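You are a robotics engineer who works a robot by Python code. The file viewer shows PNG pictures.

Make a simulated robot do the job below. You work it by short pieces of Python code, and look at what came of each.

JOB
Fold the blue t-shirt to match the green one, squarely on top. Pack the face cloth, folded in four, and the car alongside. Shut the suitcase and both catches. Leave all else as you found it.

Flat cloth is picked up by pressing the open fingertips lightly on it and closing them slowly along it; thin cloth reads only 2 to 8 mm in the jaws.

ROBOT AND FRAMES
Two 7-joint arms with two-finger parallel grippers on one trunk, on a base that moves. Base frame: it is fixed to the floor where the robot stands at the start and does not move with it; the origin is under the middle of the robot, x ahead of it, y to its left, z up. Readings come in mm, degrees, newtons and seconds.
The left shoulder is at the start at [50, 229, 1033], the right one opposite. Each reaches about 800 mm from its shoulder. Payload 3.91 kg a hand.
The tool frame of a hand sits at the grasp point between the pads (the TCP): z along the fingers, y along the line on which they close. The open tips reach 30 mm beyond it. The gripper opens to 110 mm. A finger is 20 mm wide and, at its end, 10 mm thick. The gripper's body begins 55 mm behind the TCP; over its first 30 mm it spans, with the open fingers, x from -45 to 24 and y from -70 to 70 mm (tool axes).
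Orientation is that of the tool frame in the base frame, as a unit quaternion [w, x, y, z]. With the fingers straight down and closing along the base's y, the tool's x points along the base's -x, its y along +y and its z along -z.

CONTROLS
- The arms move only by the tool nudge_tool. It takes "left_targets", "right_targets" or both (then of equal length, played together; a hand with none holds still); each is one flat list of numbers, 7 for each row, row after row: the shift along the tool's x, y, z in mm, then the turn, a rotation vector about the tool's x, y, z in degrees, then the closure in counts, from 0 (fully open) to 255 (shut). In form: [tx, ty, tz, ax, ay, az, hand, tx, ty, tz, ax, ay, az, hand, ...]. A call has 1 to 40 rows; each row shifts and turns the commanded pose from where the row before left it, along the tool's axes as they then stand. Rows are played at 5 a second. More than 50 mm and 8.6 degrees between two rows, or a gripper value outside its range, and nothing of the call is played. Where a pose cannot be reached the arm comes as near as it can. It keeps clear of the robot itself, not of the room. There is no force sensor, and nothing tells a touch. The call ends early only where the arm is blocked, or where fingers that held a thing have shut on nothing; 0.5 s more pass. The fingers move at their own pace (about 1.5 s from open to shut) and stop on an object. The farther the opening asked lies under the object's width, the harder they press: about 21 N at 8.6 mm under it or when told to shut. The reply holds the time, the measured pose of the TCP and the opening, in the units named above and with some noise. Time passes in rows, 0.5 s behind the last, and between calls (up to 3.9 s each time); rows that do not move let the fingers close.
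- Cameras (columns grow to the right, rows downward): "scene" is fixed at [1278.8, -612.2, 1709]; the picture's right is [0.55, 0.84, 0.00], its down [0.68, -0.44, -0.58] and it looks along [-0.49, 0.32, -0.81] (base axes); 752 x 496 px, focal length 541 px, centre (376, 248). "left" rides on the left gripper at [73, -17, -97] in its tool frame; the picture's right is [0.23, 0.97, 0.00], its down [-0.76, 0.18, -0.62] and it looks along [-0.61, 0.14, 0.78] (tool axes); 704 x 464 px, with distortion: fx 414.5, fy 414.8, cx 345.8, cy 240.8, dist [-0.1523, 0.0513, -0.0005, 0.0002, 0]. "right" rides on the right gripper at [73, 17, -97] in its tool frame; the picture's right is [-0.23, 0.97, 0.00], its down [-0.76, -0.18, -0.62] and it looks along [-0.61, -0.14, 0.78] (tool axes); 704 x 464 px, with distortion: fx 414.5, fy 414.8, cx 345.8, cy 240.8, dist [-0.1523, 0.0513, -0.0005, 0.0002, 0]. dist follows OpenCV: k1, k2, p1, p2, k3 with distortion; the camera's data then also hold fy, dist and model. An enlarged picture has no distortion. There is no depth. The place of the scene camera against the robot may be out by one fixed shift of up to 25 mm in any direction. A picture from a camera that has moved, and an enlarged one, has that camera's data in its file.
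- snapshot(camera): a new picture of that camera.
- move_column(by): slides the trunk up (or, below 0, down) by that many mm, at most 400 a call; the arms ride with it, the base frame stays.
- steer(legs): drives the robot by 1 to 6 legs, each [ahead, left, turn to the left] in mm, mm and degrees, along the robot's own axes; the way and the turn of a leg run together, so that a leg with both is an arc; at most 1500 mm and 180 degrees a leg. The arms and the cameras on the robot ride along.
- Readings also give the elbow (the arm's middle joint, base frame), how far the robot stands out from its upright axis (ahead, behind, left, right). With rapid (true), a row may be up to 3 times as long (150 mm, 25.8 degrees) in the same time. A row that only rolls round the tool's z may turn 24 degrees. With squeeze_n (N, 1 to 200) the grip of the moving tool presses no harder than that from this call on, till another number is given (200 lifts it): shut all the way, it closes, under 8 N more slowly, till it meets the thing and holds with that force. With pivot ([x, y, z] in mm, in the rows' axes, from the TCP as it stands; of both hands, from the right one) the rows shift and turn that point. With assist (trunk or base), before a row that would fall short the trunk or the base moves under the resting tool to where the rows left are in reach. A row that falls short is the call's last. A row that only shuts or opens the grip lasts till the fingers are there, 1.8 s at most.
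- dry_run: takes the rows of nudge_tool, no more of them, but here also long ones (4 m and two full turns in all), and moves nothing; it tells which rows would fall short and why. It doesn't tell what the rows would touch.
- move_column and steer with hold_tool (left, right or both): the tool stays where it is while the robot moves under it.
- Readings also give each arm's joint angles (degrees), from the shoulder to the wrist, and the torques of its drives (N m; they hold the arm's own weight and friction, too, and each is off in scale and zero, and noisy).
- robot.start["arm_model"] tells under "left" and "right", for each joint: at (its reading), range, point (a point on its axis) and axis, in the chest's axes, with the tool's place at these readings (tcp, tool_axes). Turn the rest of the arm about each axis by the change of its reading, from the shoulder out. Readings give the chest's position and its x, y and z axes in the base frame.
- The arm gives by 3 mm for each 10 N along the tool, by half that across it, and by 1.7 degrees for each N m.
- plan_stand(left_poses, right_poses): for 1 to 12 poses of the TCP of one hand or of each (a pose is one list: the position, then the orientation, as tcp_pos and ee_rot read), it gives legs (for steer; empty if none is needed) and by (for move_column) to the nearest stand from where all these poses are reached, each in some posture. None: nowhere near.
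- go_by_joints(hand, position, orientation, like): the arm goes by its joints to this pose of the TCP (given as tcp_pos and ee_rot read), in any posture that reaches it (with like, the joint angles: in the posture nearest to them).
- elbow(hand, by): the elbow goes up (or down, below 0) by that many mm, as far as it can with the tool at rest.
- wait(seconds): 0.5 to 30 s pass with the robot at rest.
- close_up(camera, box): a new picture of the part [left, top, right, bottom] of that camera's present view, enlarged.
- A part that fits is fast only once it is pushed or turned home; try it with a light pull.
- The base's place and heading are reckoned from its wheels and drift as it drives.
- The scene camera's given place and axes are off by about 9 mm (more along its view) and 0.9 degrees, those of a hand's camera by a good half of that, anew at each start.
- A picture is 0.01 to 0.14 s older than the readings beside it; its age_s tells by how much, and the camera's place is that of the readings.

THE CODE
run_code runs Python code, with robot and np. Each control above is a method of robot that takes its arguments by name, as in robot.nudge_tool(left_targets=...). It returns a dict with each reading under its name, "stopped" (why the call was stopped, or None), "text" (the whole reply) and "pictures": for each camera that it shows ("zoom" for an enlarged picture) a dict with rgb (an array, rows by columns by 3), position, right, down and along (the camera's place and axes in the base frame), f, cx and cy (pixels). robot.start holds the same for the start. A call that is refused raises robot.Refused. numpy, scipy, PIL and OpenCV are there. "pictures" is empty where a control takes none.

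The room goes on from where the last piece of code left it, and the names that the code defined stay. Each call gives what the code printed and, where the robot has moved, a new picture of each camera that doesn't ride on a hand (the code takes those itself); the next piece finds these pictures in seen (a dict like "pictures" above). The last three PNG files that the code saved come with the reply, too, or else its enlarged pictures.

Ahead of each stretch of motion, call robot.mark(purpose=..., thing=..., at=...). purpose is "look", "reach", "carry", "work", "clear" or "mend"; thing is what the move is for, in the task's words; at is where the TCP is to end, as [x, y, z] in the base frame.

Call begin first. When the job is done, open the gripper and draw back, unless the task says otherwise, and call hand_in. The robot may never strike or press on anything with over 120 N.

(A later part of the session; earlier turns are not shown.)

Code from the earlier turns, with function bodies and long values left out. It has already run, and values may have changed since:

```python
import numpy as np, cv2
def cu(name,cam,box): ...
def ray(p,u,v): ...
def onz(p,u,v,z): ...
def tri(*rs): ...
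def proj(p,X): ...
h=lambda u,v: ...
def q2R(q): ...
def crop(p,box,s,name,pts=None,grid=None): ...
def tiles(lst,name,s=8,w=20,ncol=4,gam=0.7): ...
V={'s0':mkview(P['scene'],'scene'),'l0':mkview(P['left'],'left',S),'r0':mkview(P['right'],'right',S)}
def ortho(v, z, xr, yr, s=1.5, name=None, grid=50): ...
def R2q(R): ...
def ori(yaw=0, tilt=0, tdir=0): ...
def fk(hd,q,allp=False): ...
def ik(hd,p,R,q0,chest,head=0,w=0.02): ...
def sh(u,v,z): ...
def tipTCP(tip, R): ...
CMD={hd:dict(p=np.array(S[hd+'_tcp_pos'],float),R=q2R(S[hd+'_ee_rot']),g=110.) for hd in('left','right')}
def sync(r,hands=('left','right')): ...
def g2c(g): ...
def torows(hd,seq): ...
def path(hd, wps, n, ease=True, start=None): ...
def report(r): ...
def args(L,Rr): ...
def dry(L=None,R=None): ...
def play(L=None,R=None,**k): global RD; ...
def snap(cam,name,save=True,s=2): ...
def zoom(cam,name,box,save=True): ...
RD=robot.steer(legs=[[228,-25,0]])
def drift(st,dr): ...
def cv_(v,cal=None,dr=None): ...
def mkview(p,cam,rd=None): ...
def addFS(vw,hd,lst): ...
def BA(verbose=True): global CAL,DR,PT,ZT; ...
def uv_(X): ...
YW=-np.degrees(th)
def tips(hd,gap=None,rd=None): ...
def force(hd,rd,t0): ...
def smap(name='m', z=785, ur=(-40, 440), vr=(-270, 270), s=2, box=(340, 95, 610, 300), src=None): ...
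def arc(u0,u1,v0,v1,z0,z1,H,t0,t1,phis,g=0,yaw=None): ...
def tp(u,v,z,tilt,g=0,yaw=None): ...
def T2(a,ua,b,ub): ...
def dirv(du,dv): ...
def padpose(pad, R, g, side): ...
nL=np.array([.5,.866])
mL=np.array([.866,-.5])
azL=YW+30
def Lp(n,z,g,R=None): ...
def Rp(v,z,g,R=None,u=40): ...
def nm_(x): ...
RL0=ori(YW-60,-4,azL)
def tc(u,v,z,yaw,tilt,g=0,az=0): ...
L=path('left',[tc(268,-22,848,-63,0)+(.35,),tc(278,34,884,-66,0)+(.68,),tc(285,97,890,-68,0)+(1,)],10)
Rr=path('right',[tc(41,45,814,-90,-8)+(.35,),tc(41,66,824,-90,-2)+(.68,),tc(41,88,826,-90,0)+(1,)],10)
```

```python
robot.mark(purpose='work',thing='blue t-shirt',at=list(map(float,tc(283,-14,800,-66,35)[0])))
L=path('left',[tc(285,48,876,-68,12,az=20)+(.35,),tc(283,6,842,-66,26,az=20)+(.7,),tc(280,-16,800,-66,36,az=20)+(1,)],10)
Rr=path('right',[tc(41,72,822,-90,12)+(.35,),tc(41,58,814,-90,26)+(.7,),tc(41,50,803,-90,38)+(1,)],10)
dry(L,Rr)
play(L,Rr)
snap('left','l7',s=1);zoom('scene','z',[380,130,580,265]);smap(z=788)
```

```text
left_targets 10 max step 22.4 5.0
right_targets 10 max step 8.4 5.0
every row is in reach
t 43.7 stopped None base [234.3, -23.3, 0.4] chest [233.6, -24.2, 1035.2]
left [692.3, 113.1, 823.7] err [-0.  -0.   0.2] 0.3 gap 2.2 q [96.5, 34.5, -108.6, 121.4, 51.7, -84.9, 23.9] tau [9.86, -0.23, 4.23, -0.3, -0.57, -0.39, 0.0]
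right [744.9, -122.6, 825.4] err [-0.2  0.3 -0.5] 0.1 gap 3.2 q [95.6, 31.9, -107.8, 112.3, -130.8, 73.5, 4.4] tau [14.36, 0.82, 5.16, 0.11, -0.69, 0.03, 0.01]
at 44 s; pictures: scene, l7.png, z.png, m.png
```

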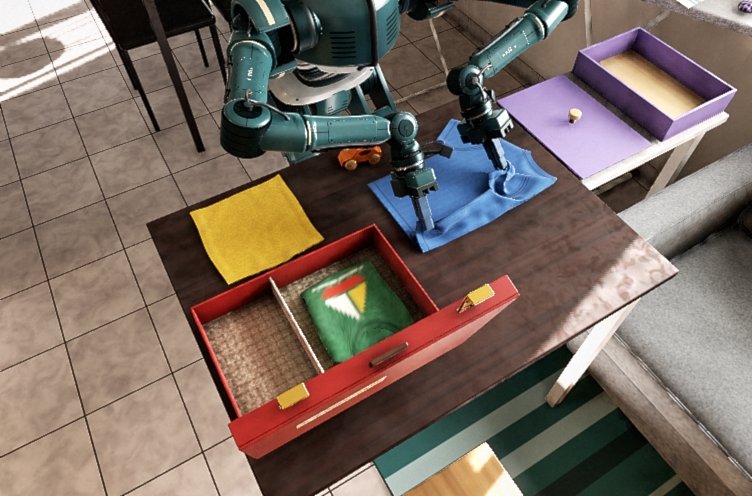

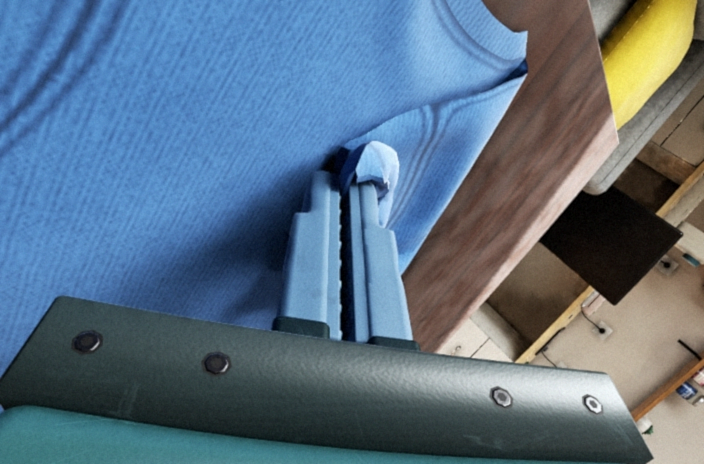

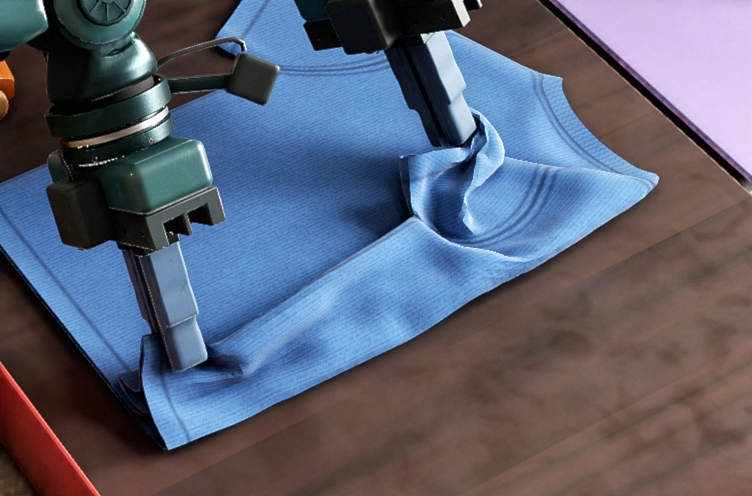

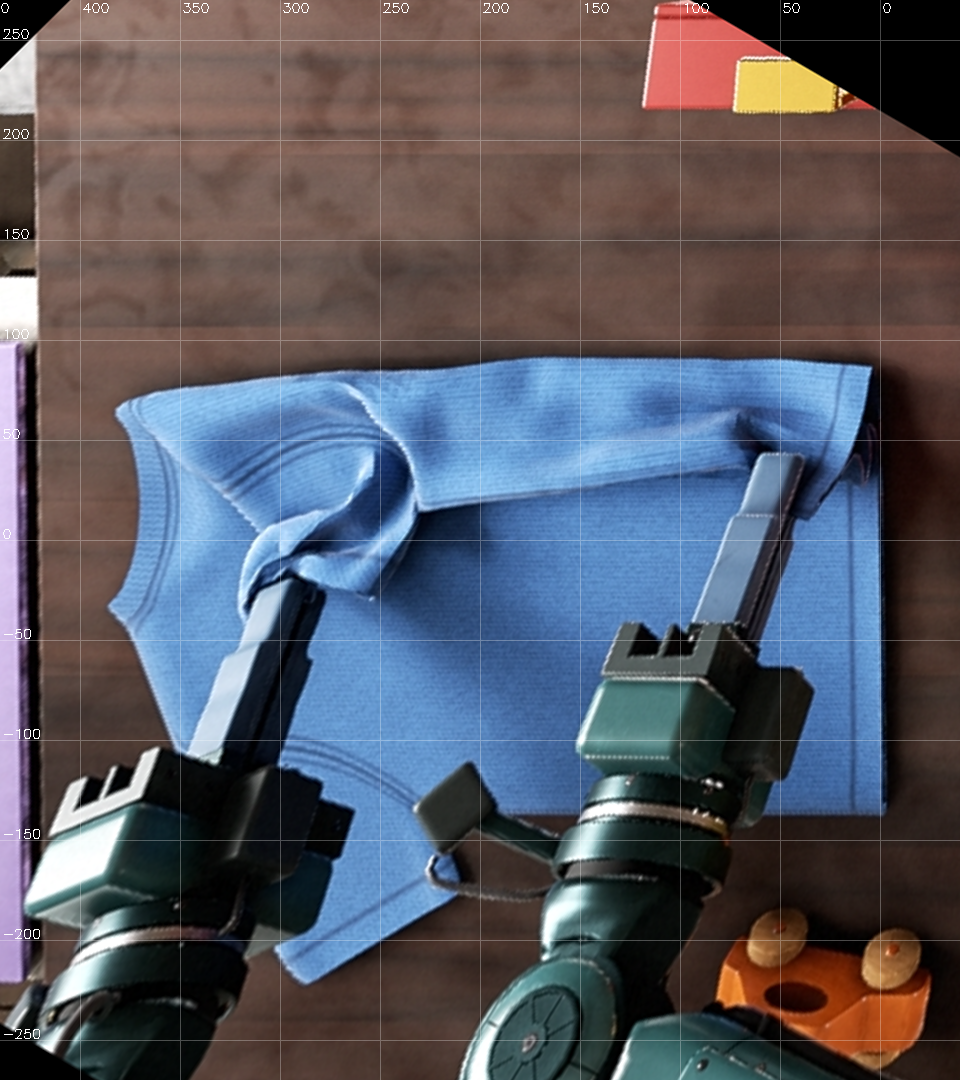

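```python
L=path('left',[tc(279,-42,795,-66,36,az=20)],4)
Rr=path('right',[tc(38,47,800,-90,38)],4)
play(L,Rr)
zoom('scene','z0',[380,130,580,265])
robot.mark(purpose='clear',thing='blue t-shirt',at=list(map(float,tc(280,-110,850,-66,5,30)[0])))
l0=tc(279,-42,796,-66,33,14,az=20);r0=tc(38,46,801,-90,35,14)
L=[l0]+path('left',[tc(273,-62,795,-66,18,16,az=20)+(.3,),tc(268,-88,797,-66,8,18,az=20)+(.6,),tc(272,-115,850,-66,3,30,az=20)+(1,)],9,start=l0)
Rr=[r0]+path('right',[tc(35,22,799,-90,20,16)+(.3,),tc(33,-8,799,-90,8,18)+(.6,),tc(33,-45,860,-90,3,30)+(1,)],9,start=r0)
play(L,Rr,squeeze_n=200)
zoom('scene','z',[350,100,610,300]);smap(z=788)
```

```text
t 45.0 stopped None base [234.3, -23.3, 0.4] chest [233.5, -24.3, 1035.1]
left [666.6, 113.2, 819.3] err [ 0.3 -0.2  0.8] 0.2 gap 2.2 q [95.6, 35.0, -109.0, 126.3, 50.3, -87.7, 27.6] tau [9.94, -0.25, 4.22, -0.39, -0.39, -0.26, -0.1]
right [741.4, -125.6, 822.8] err [-0.6  0.1 -0.1] 0.1 gap 3.2 q [95.4, 32.6, -108.0, 113.1, -131.3, 73.5, 4.7] tau [13.81, 0.69, 4.63, -0.42, -0.78, -0.02, 0.05]
t 47.7 stopped None base [234.3, -23.3, 0.4] chest [233.5, -24.2, 1033.4]
left [608.1, 114.5, 880.2] err [ 0.2 -0.1  1.2] 0.3 gap 31.0 q [100.7, 42.4, -94.7, 121.5, 95.4, -88.4, 9.7] tau [9.52, -1.08, 4.16, -1.19, -0.11, 0.03, 0.02]
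right [665.2, -127.5, 889.1] err [-1.  -0.5  0.1] 0.3 gap 30.2 q [102.8, 34.0, -96.9, 107.5, -82.8, 86.4, -14.3] tau [13.28, 0.09, 4.82, -1.4, -0.04, -0.13, 0.02]
at 48 s; pictures: scene, z0.png, z.png, m.png
```

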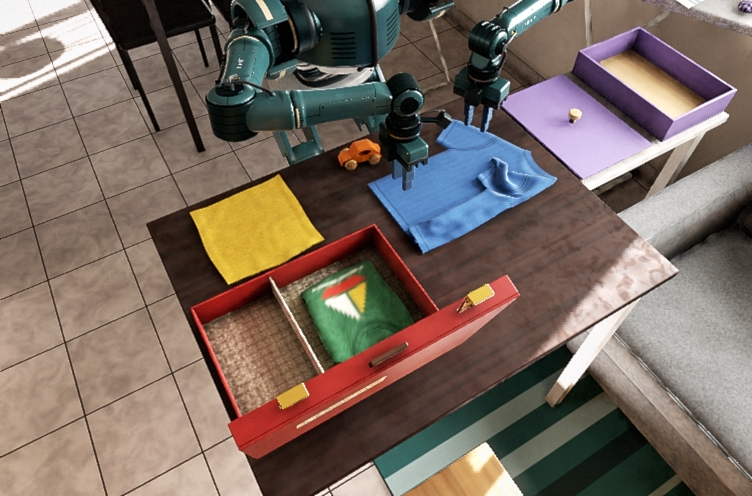

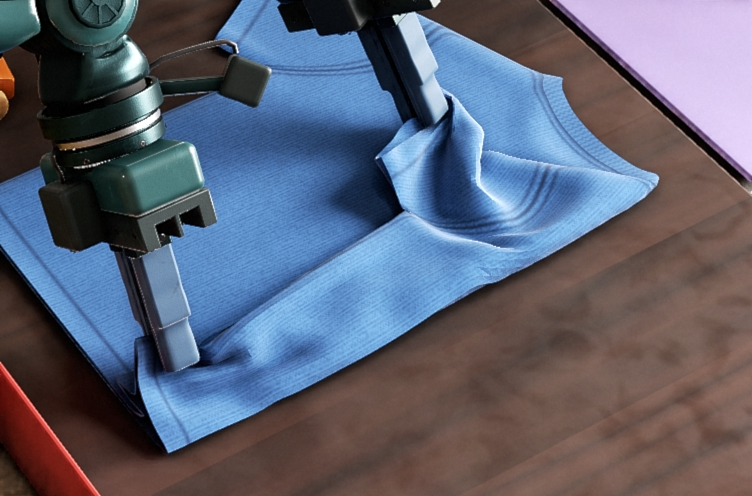

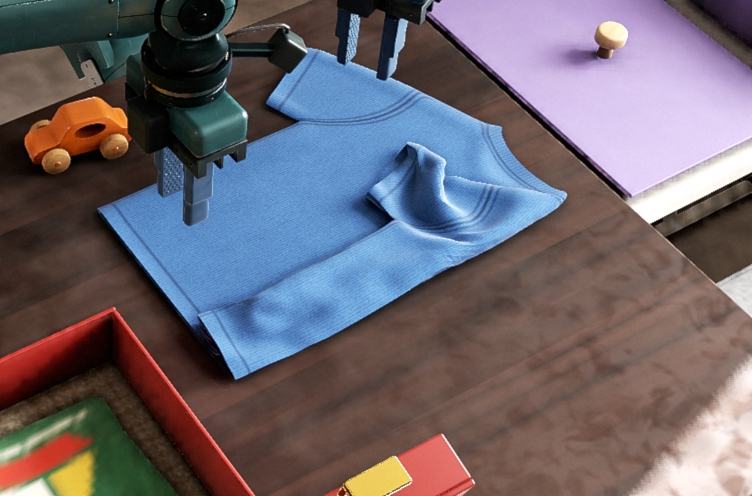

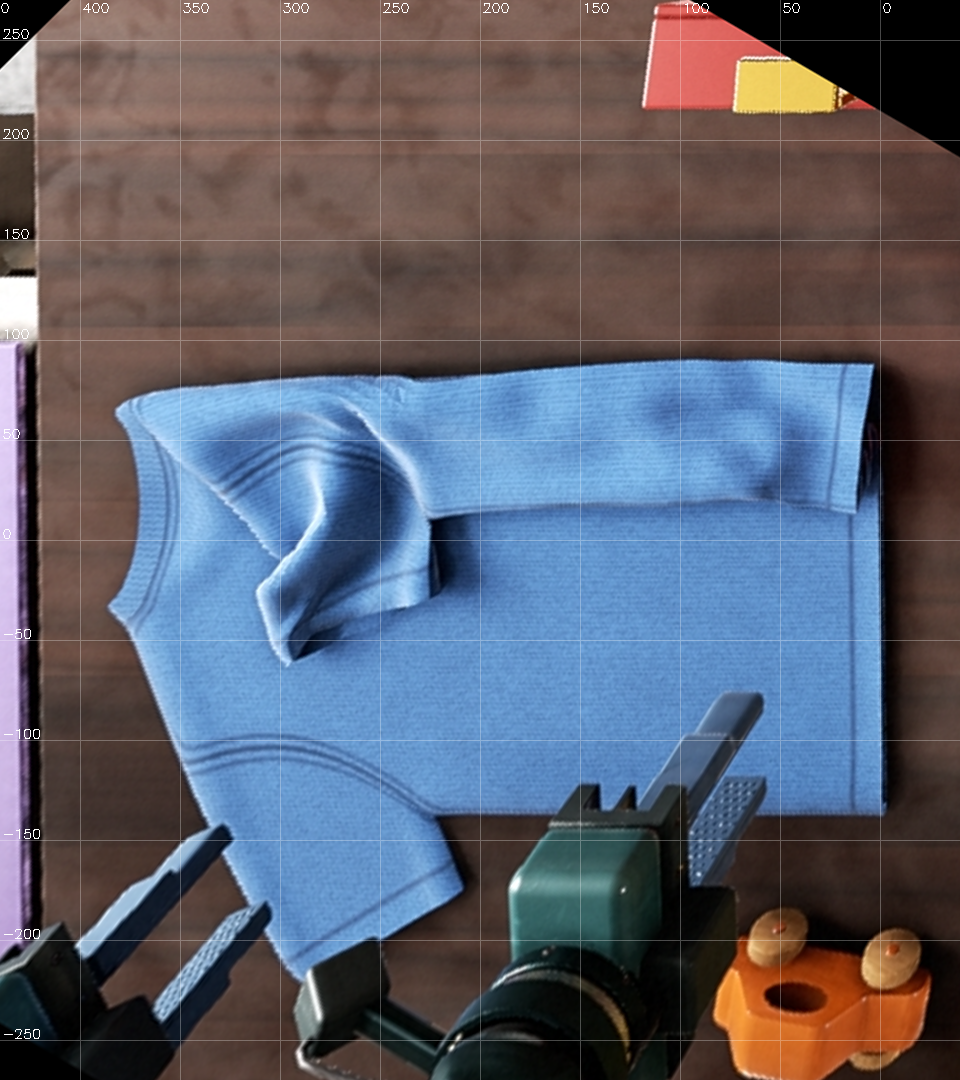

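```python
w=cv_(V['m_z'])
cufA=np.array([210.,-177]);cufB=np.array([290.,-226.5])
eL=cufA+.62*(cufB-cufA); aL=np.array([.52,.854])
yL=-90+np.degrees(np.arctan2(aL[0],aL[1]))
cLn=eL+aL*(5+16)
L=path('left',[tc(*cLn,822,yL,0,32)+(.75,),tc(*cLn,798,yL,0,32)+(1,)],8)
Rr=path('right',[tc(24,-139.5+21,826,-90,0,32)+(.75,),tc(24,-139.5+21,802,-90,0,32)+(1,)],8)
dry(L,Rr)
robot.mark(purpose='reach',thing='blue t-shirt',at=list(map(float,L[-1][0])))
play(L,Rr)
snap('left','l8');snap('right','r8')
for hd in('left','right'): print([np.r_[uv_(x),x[2]] for x in tips(hd)])
```

```text
left_targets 8 max step 18.4 1.6
right_targets 8 max step 18.5 0.6
every row is in reach
t 49.7 stopped None base [234.3, -23.3, 0.4] chest [233.3, -24.1, 1034.2]
left [534.3, 117.0, 828.4] err [-0.3 -0.2  1.4] 0.2 gap 31.0 q [95.5, 45.5, -99.4, 135.3, 89.0, -83.5, 27.5] tau [7.8, -0.99, 3.4, -0.22, -0.07, 0.05, -0.04]
right [592.8, -132.7, 830.5] err [-1.  -0.2 -0.5] 0.2 gap 30.2 q [97.0, 38.1, -100.3, 122.2, -88.6, 81.9, -3.4] tau [11.52, 0.53, 4.07, -0.06, -0.1, -0.15, -0.03]
[array([ 270.5, -208.3,  799.3]), array([ 254.2, -198.5,  799.2]), array([ 286.6, -181.9,  799.2]), array([ 270.3, -172. ,  799.1])]
[array([  33.3, -134.6,  801.3]), array([  14.3, -134.6,  801.3]), array([  33.4, -104.4,  801.3]), array([  14.4, -104.4,  801.3])]
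at 50 s; pictures: scene, l8.png, r8.png
```

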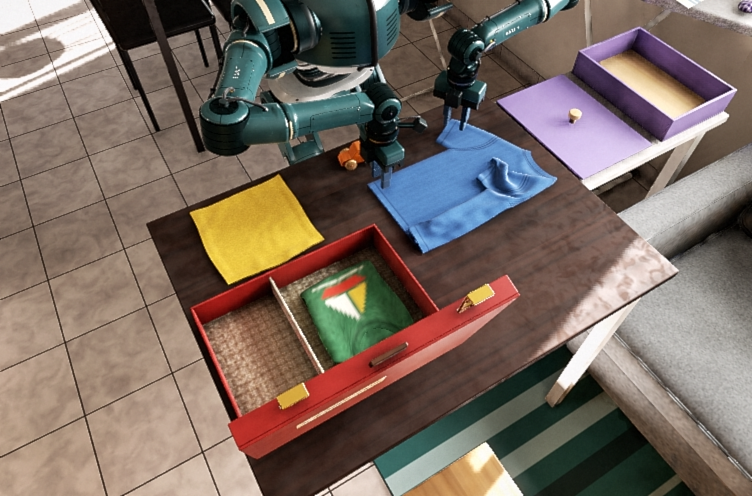

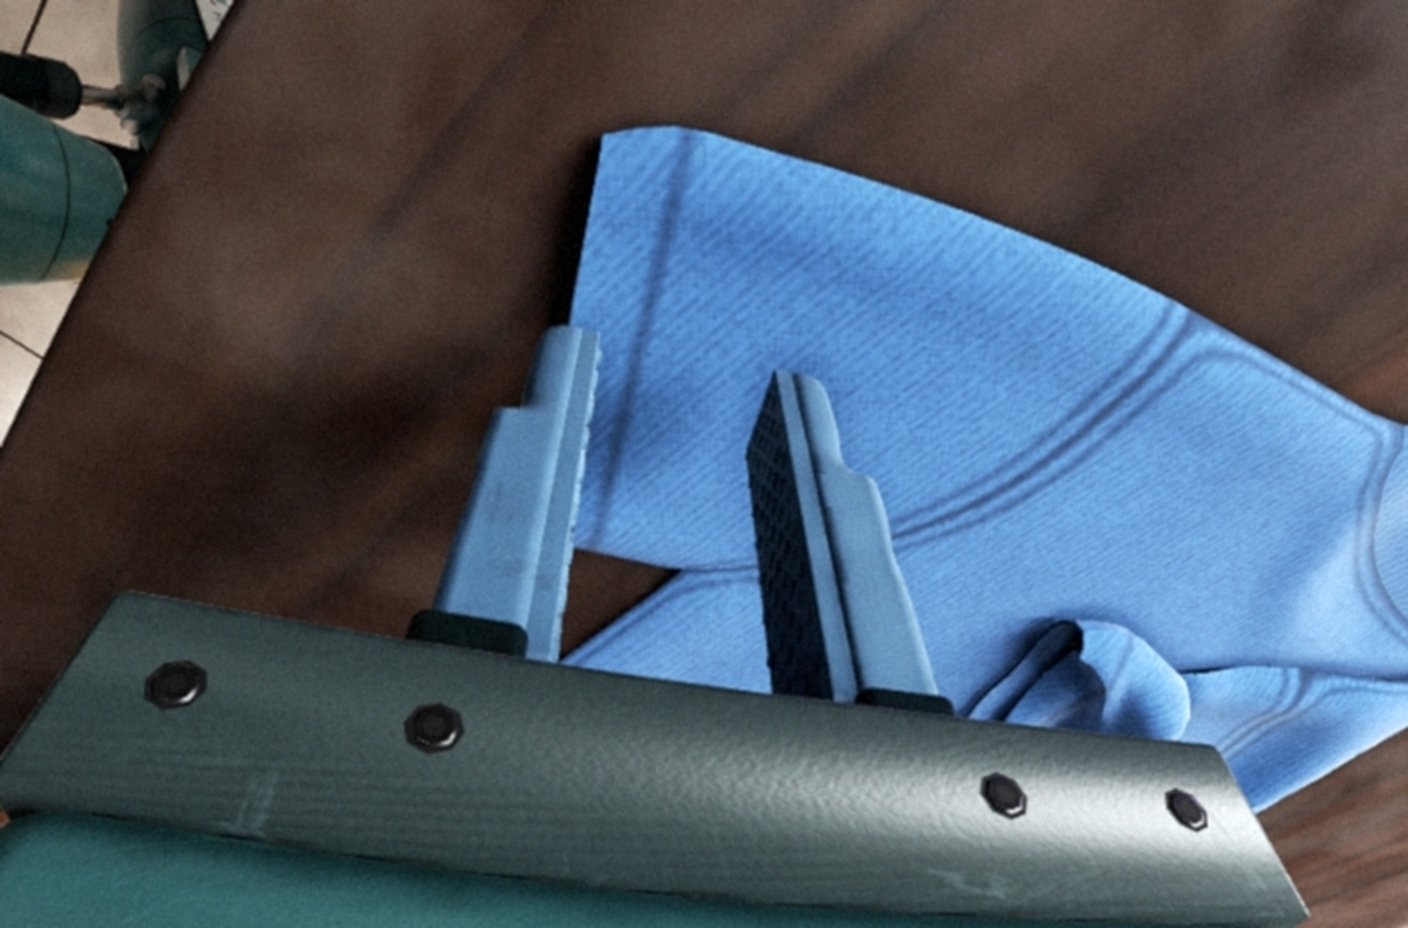

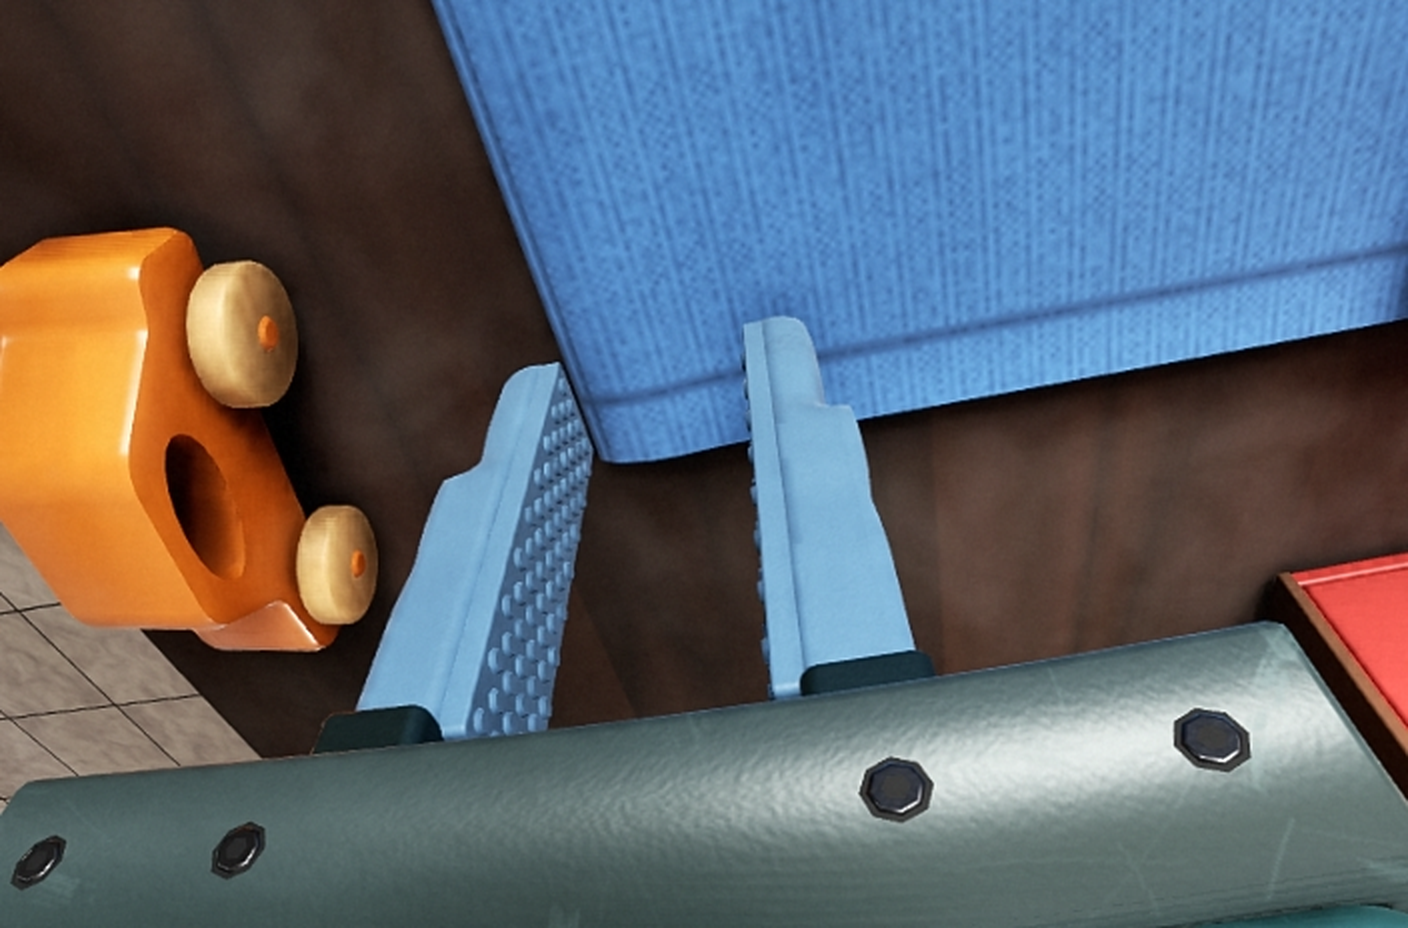

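```python
wl=cv_(V['l8']);wr=cv_(V['r8'])
for z in (780,783,786):
    a=uv_(onz(wl,*h(601,134),z));b=uv_(onz(wl,*h(571,320),z));print(z,'cuff',a,b,(a-eL)@aL,(b-eL)@aL,'pit',uv_(onz(wl,*h(680,569),z)))
for z in (785,788,791):
    print(z,'side',uv_(onz(wr,*h(430,0),z)),uv_(onz(wr,*h(556,350),z)),uv_(onz(wr,*h(601,461),z)),uv_(onz(wr,*h(1400,320),z)))
```

```text
780 cuff [ 291.3 -229.3] [ 259.3 -209.4] -1.9903029729315491 -1.5576280444803305 pit [ 224.8 -145.4]
783 cuff [ 292.1 -229.6] [ 260.8 -210.1] -1.8608582757071417 -1.4368975032908102 pit [ 227.  -147.5]
786 cuff [ 292.9 -230. ] [ 262.2 -210.8] -1.7314135784827385 -1.3161669621012657 pit [ 229.1 -149.5]
785 side [  89.9 -142.1] [  27.3 -141.9] [   0.5 -141. ] [ 0.4 21.8]
788 side [  90.  -141.2] [  28.8 -141. ] [   2.5 -140.1] [ 2.4 19.1]
791 side [  90.1 -140.2] [  30.3 -140. ] [   4.6 -139.1] [ 4.5 16.5]
at 50 s; pictures: none, as the robot has not moved
```

```python
tau0={hd:np.array(RD[hd+'_joint torques']) for hd in('left','right')}
cLn=eL+aL*(4+16)
play(path('left',[tc(*cLn,776,yL,0,32)],4),path('right',[tc(24,-119.5,782,-90,0,32)],4))
for hd in tau0: print(hd,force(hd,RD,tau0[hd]),tips(hd)[:,2])
```

```text
t 51.2 stopped None base [234.3, -23.3, 0.4] chest [232.9, -24.0, 1034.1]
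left [533.9, 116.7, 810.3] err [0.2 0.  5.3] 0.3 gap 31.0 q [93.1, 45.3, -101.1, 134.9, 85.5, -82.2, 27.7] tau [6.04, -0.69, 1.98, -0.23, 0.0, 0.39, -0.02]
right [591.9, -132.4, 813.6] err [-0.9  0.1  2.6] 0.4 gap 32.4 q [96.2, 37.5, -103.0, 122.1, -91.0, 79.7, -2.6] tau [10.49, 0.12, 2.33, -0.4, -0.12, 0.05, 0.07]
left [0.2 0.  6.2] [781.2 781.1 781.1 781. ]
right [-0.7  0.   5.1] [784.3 784.3 784.5 784.5]
at 51 s; pictures: scene
```

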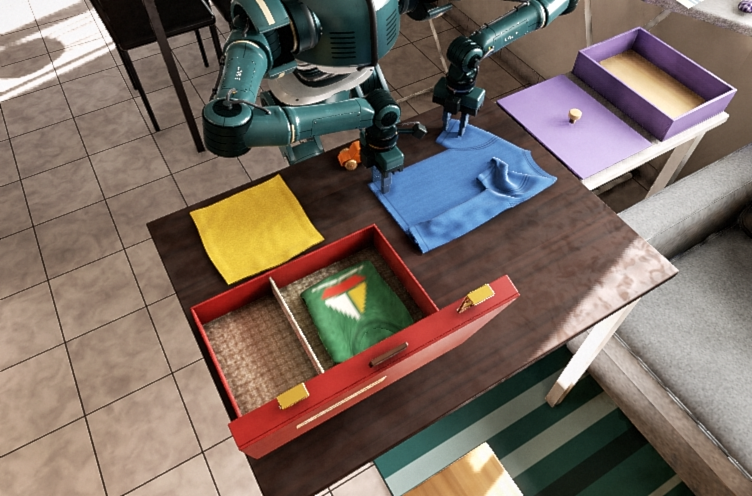

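```python
robot.mark(purpose='work',thing='blue t-shirt',at=list(map(float,CMD['left']['p'])))
n=7;L=[];Rr=[]
for i in range(1,n+1):
    f=i/n;g=32*(1-f);s=min(13.5,16*f)
    L.append(tc(*(cLn+aL*s),776+1.5*f,yL,0,g));Rr.append(tc(24,-119.5+s,781.5,-90,0,g))
L+=[L[-1]];Rr+=[Rr[-1]]
play(L,Rr)
snap('left','l8');snap('right','r8');smap()
```

```text
t 57.6 stopped None base [234.3, -23.3, 0.4] chest [232.8, -24.2, 1033.9]
left [544.7, 122.3, 810.4] err [-0.9 -0.8  3.9] 0.3 gap 5.4 q [93.1, 46.5, -101.0, 133.4, 85.6, -82.0, 24.9] tau [7.03, -0.18, 2.43, -1.14, -0.41, -0.21, -0.03]
right [604.5, -132.8, 813.7] err [-1.8  0.3  3.2] 0.3 gap 5.4 q [96.0, 37.1, -102.7, 119.5, -90.5, 79.8, -5.0] tau [10.01, 0.35, 2.67, -0.92, -0.61, -0.23, 0.05]
at 58 s; pictures: scene, l8.png, r8.png, m.png
```

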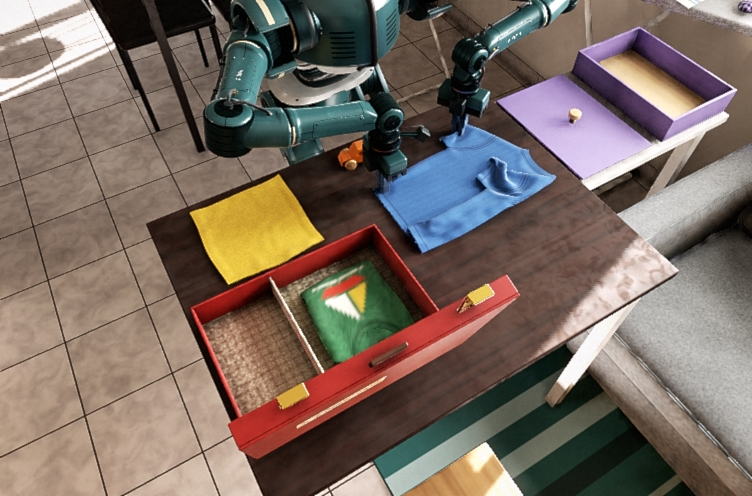

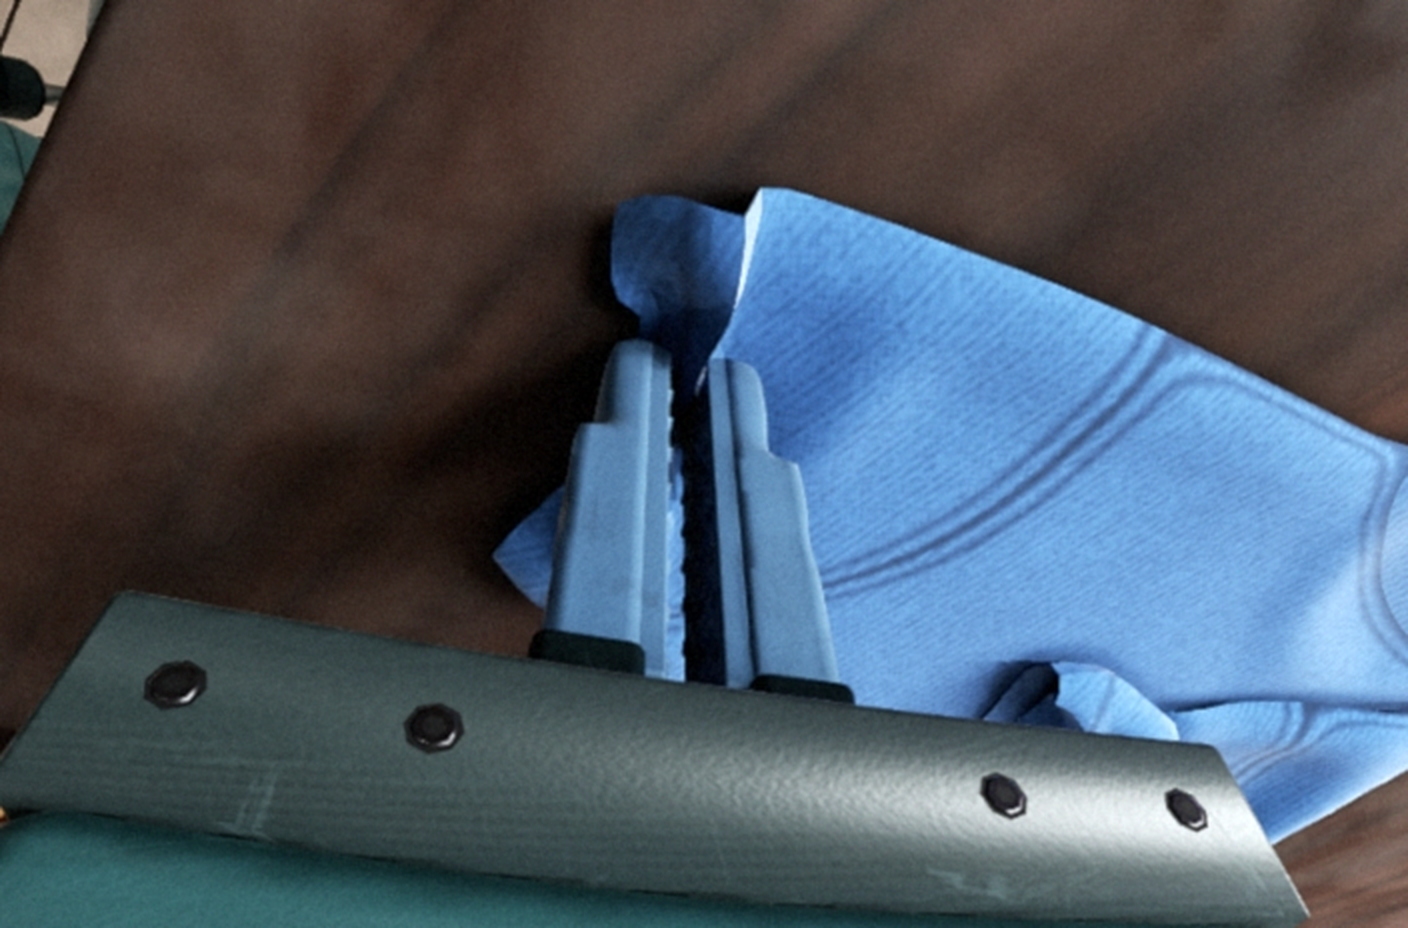

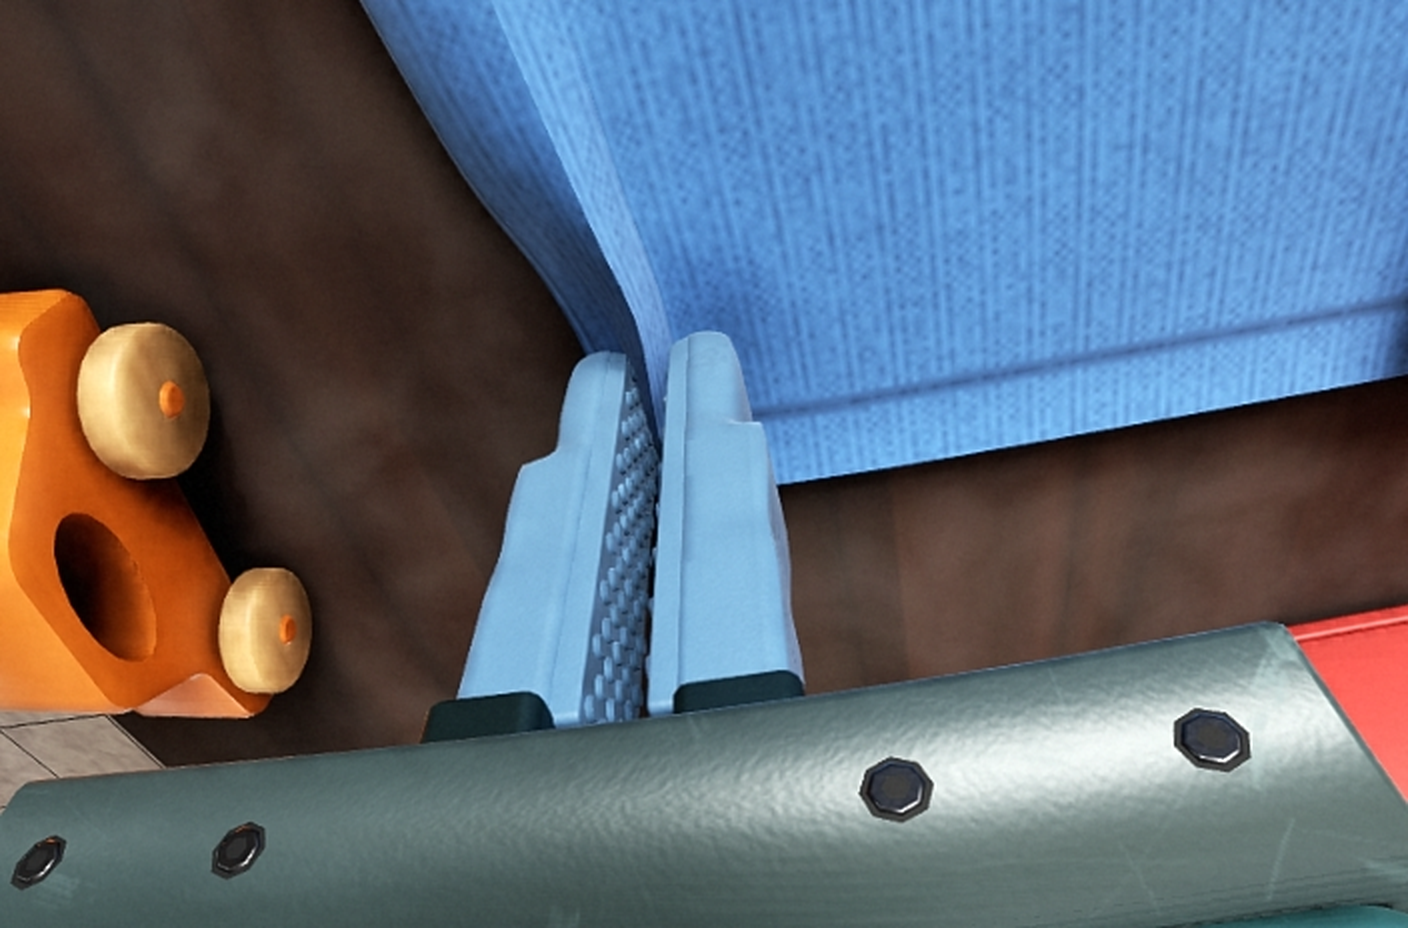

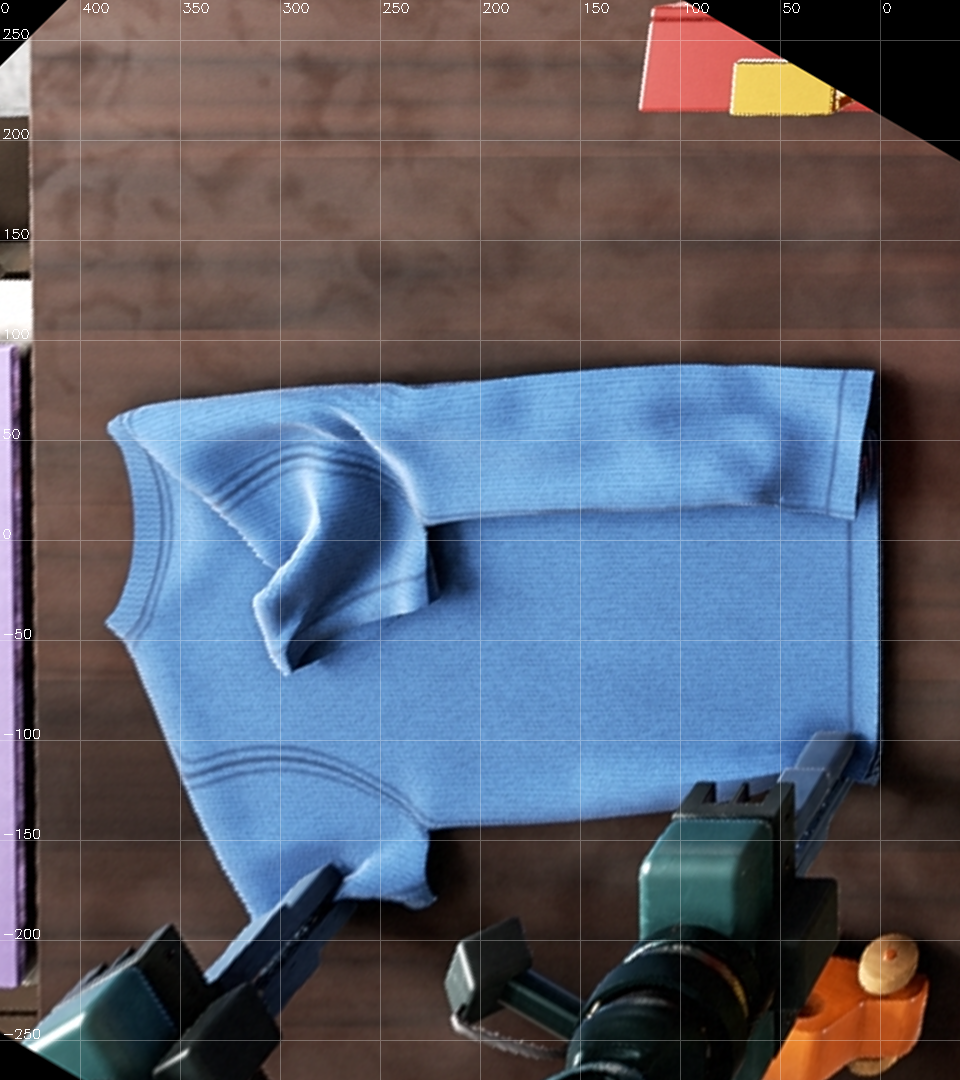

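```python
def arc2(u0,u1,v0,v1,z0,z1,H,y0,y1,t1,phis,az=0):
    out=[]
    for f in phis:
        a=np.radians(f);s=(1-np.cos(a))/2;k=f/180
        out.append(tc(u0+(u1-u0)*s,v0+(v1-v0)*s,z0+(z1-z0)*s+H*np.sin(a),y0+(y1-y0)*k,t1*k,0,az*k))
    return out
p0=cLn+aL*13.5
AL=(p0[0],276,p0[1],12,780,806,78,yL,-118,-18);AR=(24,23,-106,-46,784,799,21,-90,-90,-30)
ph=[5,13,24,36,48,60,72,84,96,108,120,132,144,156,166,173]
L=arc2(*AL,ph,az=-25);Rr=arc2(*AR,ph)
dry(L,Rr)
robot.mark(purpose='work',thing='blue t-shirt',at=list(map(float,L[-1][0])))
play(L,Rr)
snap('left','l9');snap('right','r9');smap(z=790)
```

```text
left_targets 16 max step 21.0 4.1
right_targets 16 max step 7.5 2.0
every row is in reach
t 61.3 stopped None base [234.3, -23.3, 0.4] chest [233.6, -24.4, 1033.0]
left [743.6, 109.4, 843.9] err [0.2 0.4 0.8] 0.1 gap 4.7 q [92.4, 19.8, -95.7, 68.7, 100.2, -102.2, -69.8] tau [13.44, 0.04, 4.19, -0.55, 0.03, -0.25, 0.02]
right [678.7, -137.9, 826.4] err [-1.2 -0.2 -0.5] 0.3 gap 5.4 q [90.5, 25.6, -98.3, 78.3, -64.4, 98.7, -34.2] tau [16.24, -0.02, 4.59, -0.35, 0.55, 0.26, 0.05]
at 61 s; pictures: scene, l9.png, r9.png, m.png
```

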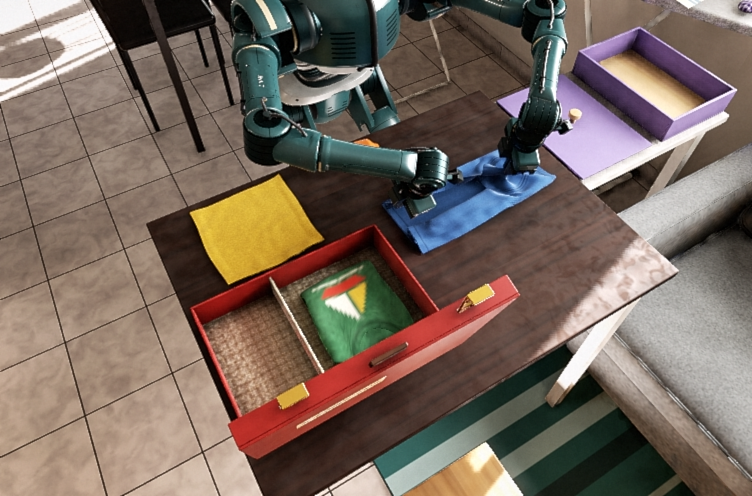

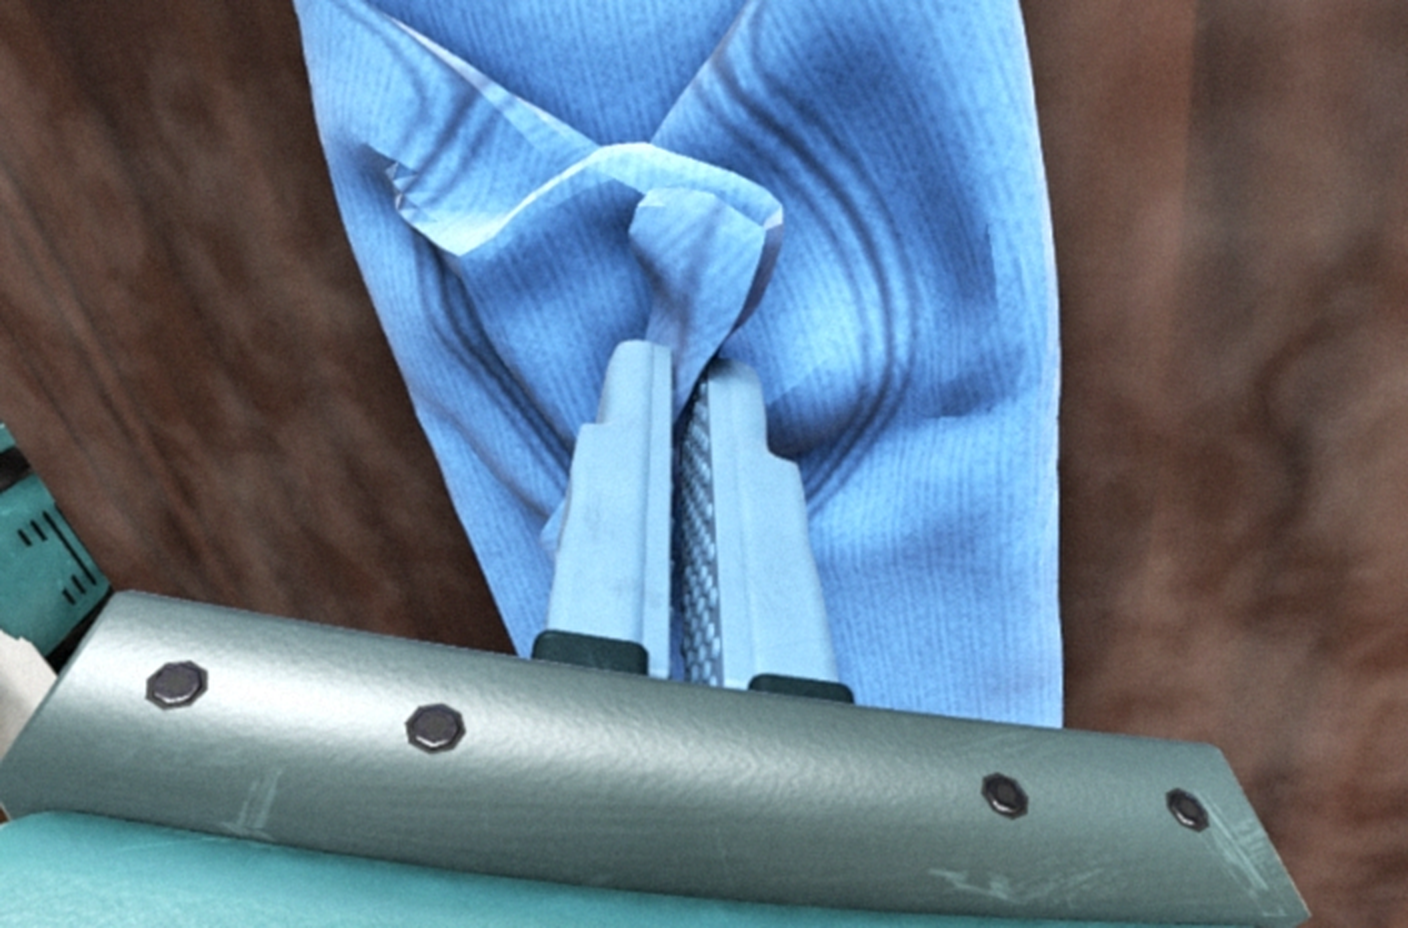

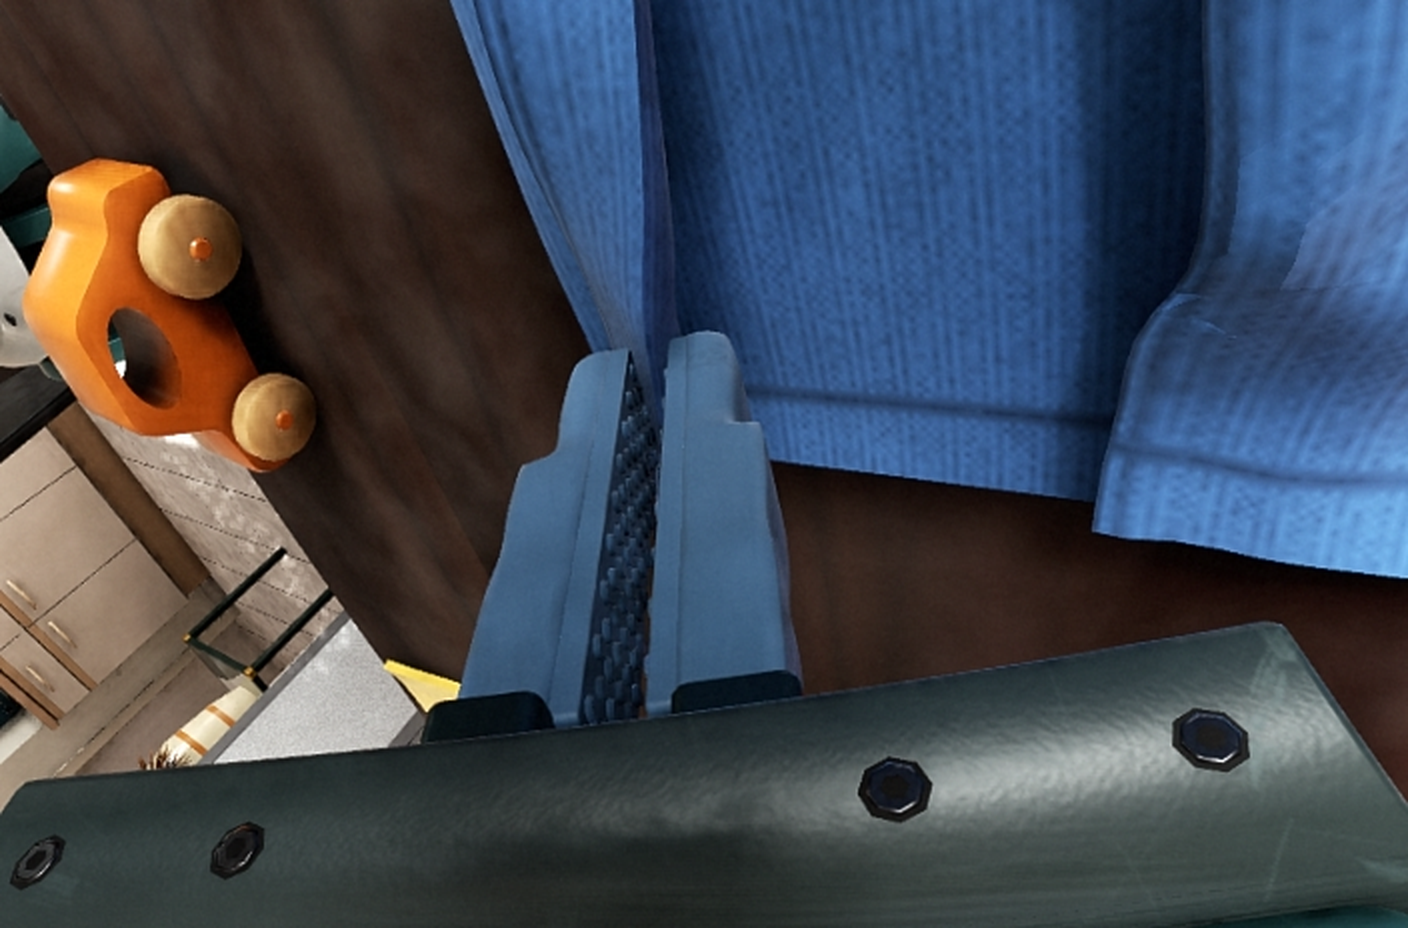

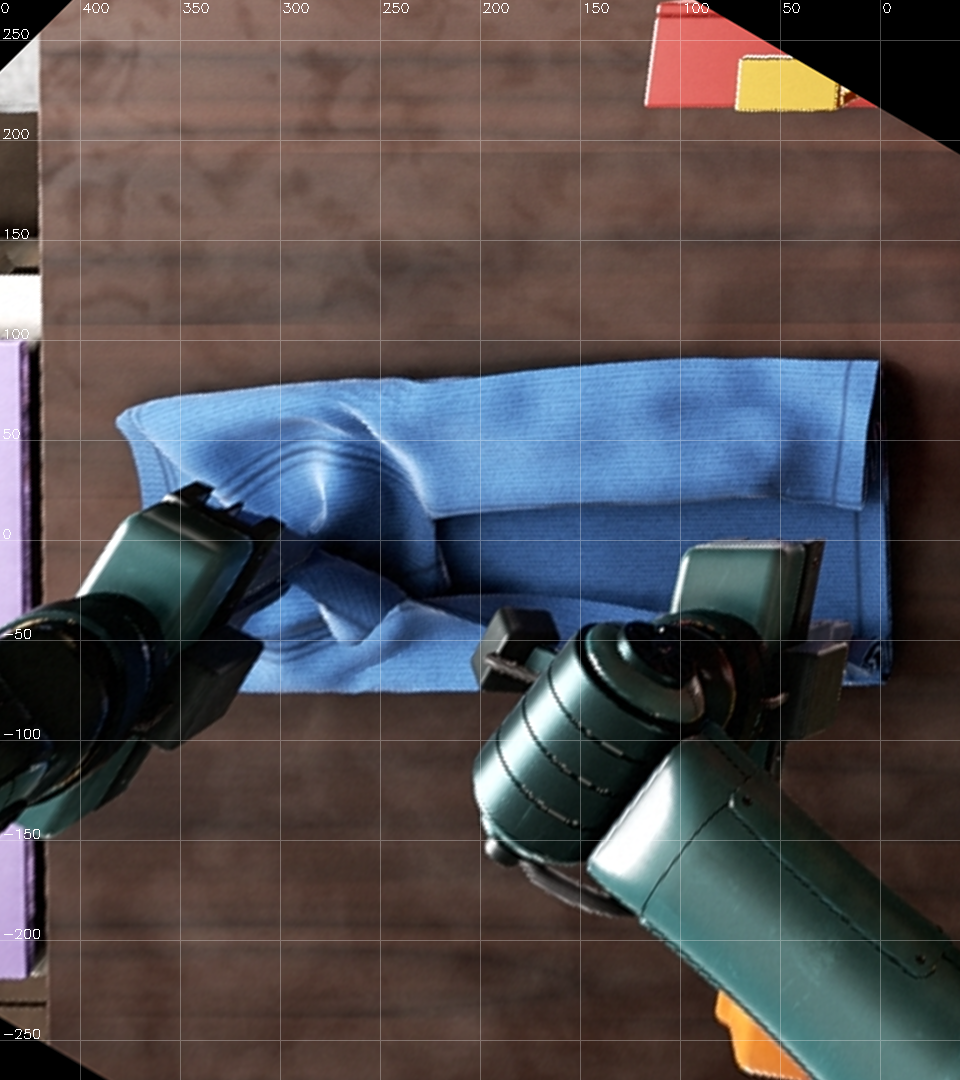

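```python
la=tc(272,21,806,-118,-18,0,-25);ra=tc(23,-43,798,-90,-30)
l0=tc(272,21,806,-118,-18,15,-25);r0=tc(23,-41,800,-90,-30,15)
robot.mark(purpose='clear',thing='blue t-shirt',at=list(map(float,tc(255,55,860,-118,-5)[0])))
L=path('left',[la],2)+[l0]+path('left',[tc(262,40,806,-118,-14,16,-25)+(.3,),tc(250,62,808,-118,-8,16,-25)+(.6,),tc(245,66,865,-112,0,24)+(1,)],9,start=l0)
Rr=path('right',[ra],2)+[r0]+path('right',[tc(23,-22,799,-90,-28,16)+(.3,),tc(23,0,800,-90,-22,16)+(.6,),tc(23,14,860,-90,-5,24)+(1,)],9,start=r0)
dry(L,Rr)
play(L,Rr)
snap('left','l9');snap('right','r9');smap(z=790)
```

```text
left_targets 12 max step 18.9 3.1
right_targets 12 max step 20.5 5.1
every row is in reach
t 64.3 stopped None base [234.3, -23.3, 0.4] chest [233.6, -24.5, 1032.7]
left [789.3, 79.8, 894.8] err [0.5 0.5 0.8] 0.3 gap 23.8 q [97.0, 19.6, -92.1, 69.0, 96.1, -92.6, -65.6] tau [12.67, -0.68, 4.27, -1.58, 0.01, -0.08, -0.09]
right [727.5, -139.6, 888.5] err [-1.1  0.5 -0.4] 0.2 gap 24.5 q [101.1, 28.5, -98.0, 85.9, -76.0, 90.6, -30.3] tau [15.12, -0.16, 4.98, -1.91, 0.21, 0.03, -0.06]
at 64 s; pictures: scene, l9.png, r9.png, m.png
```

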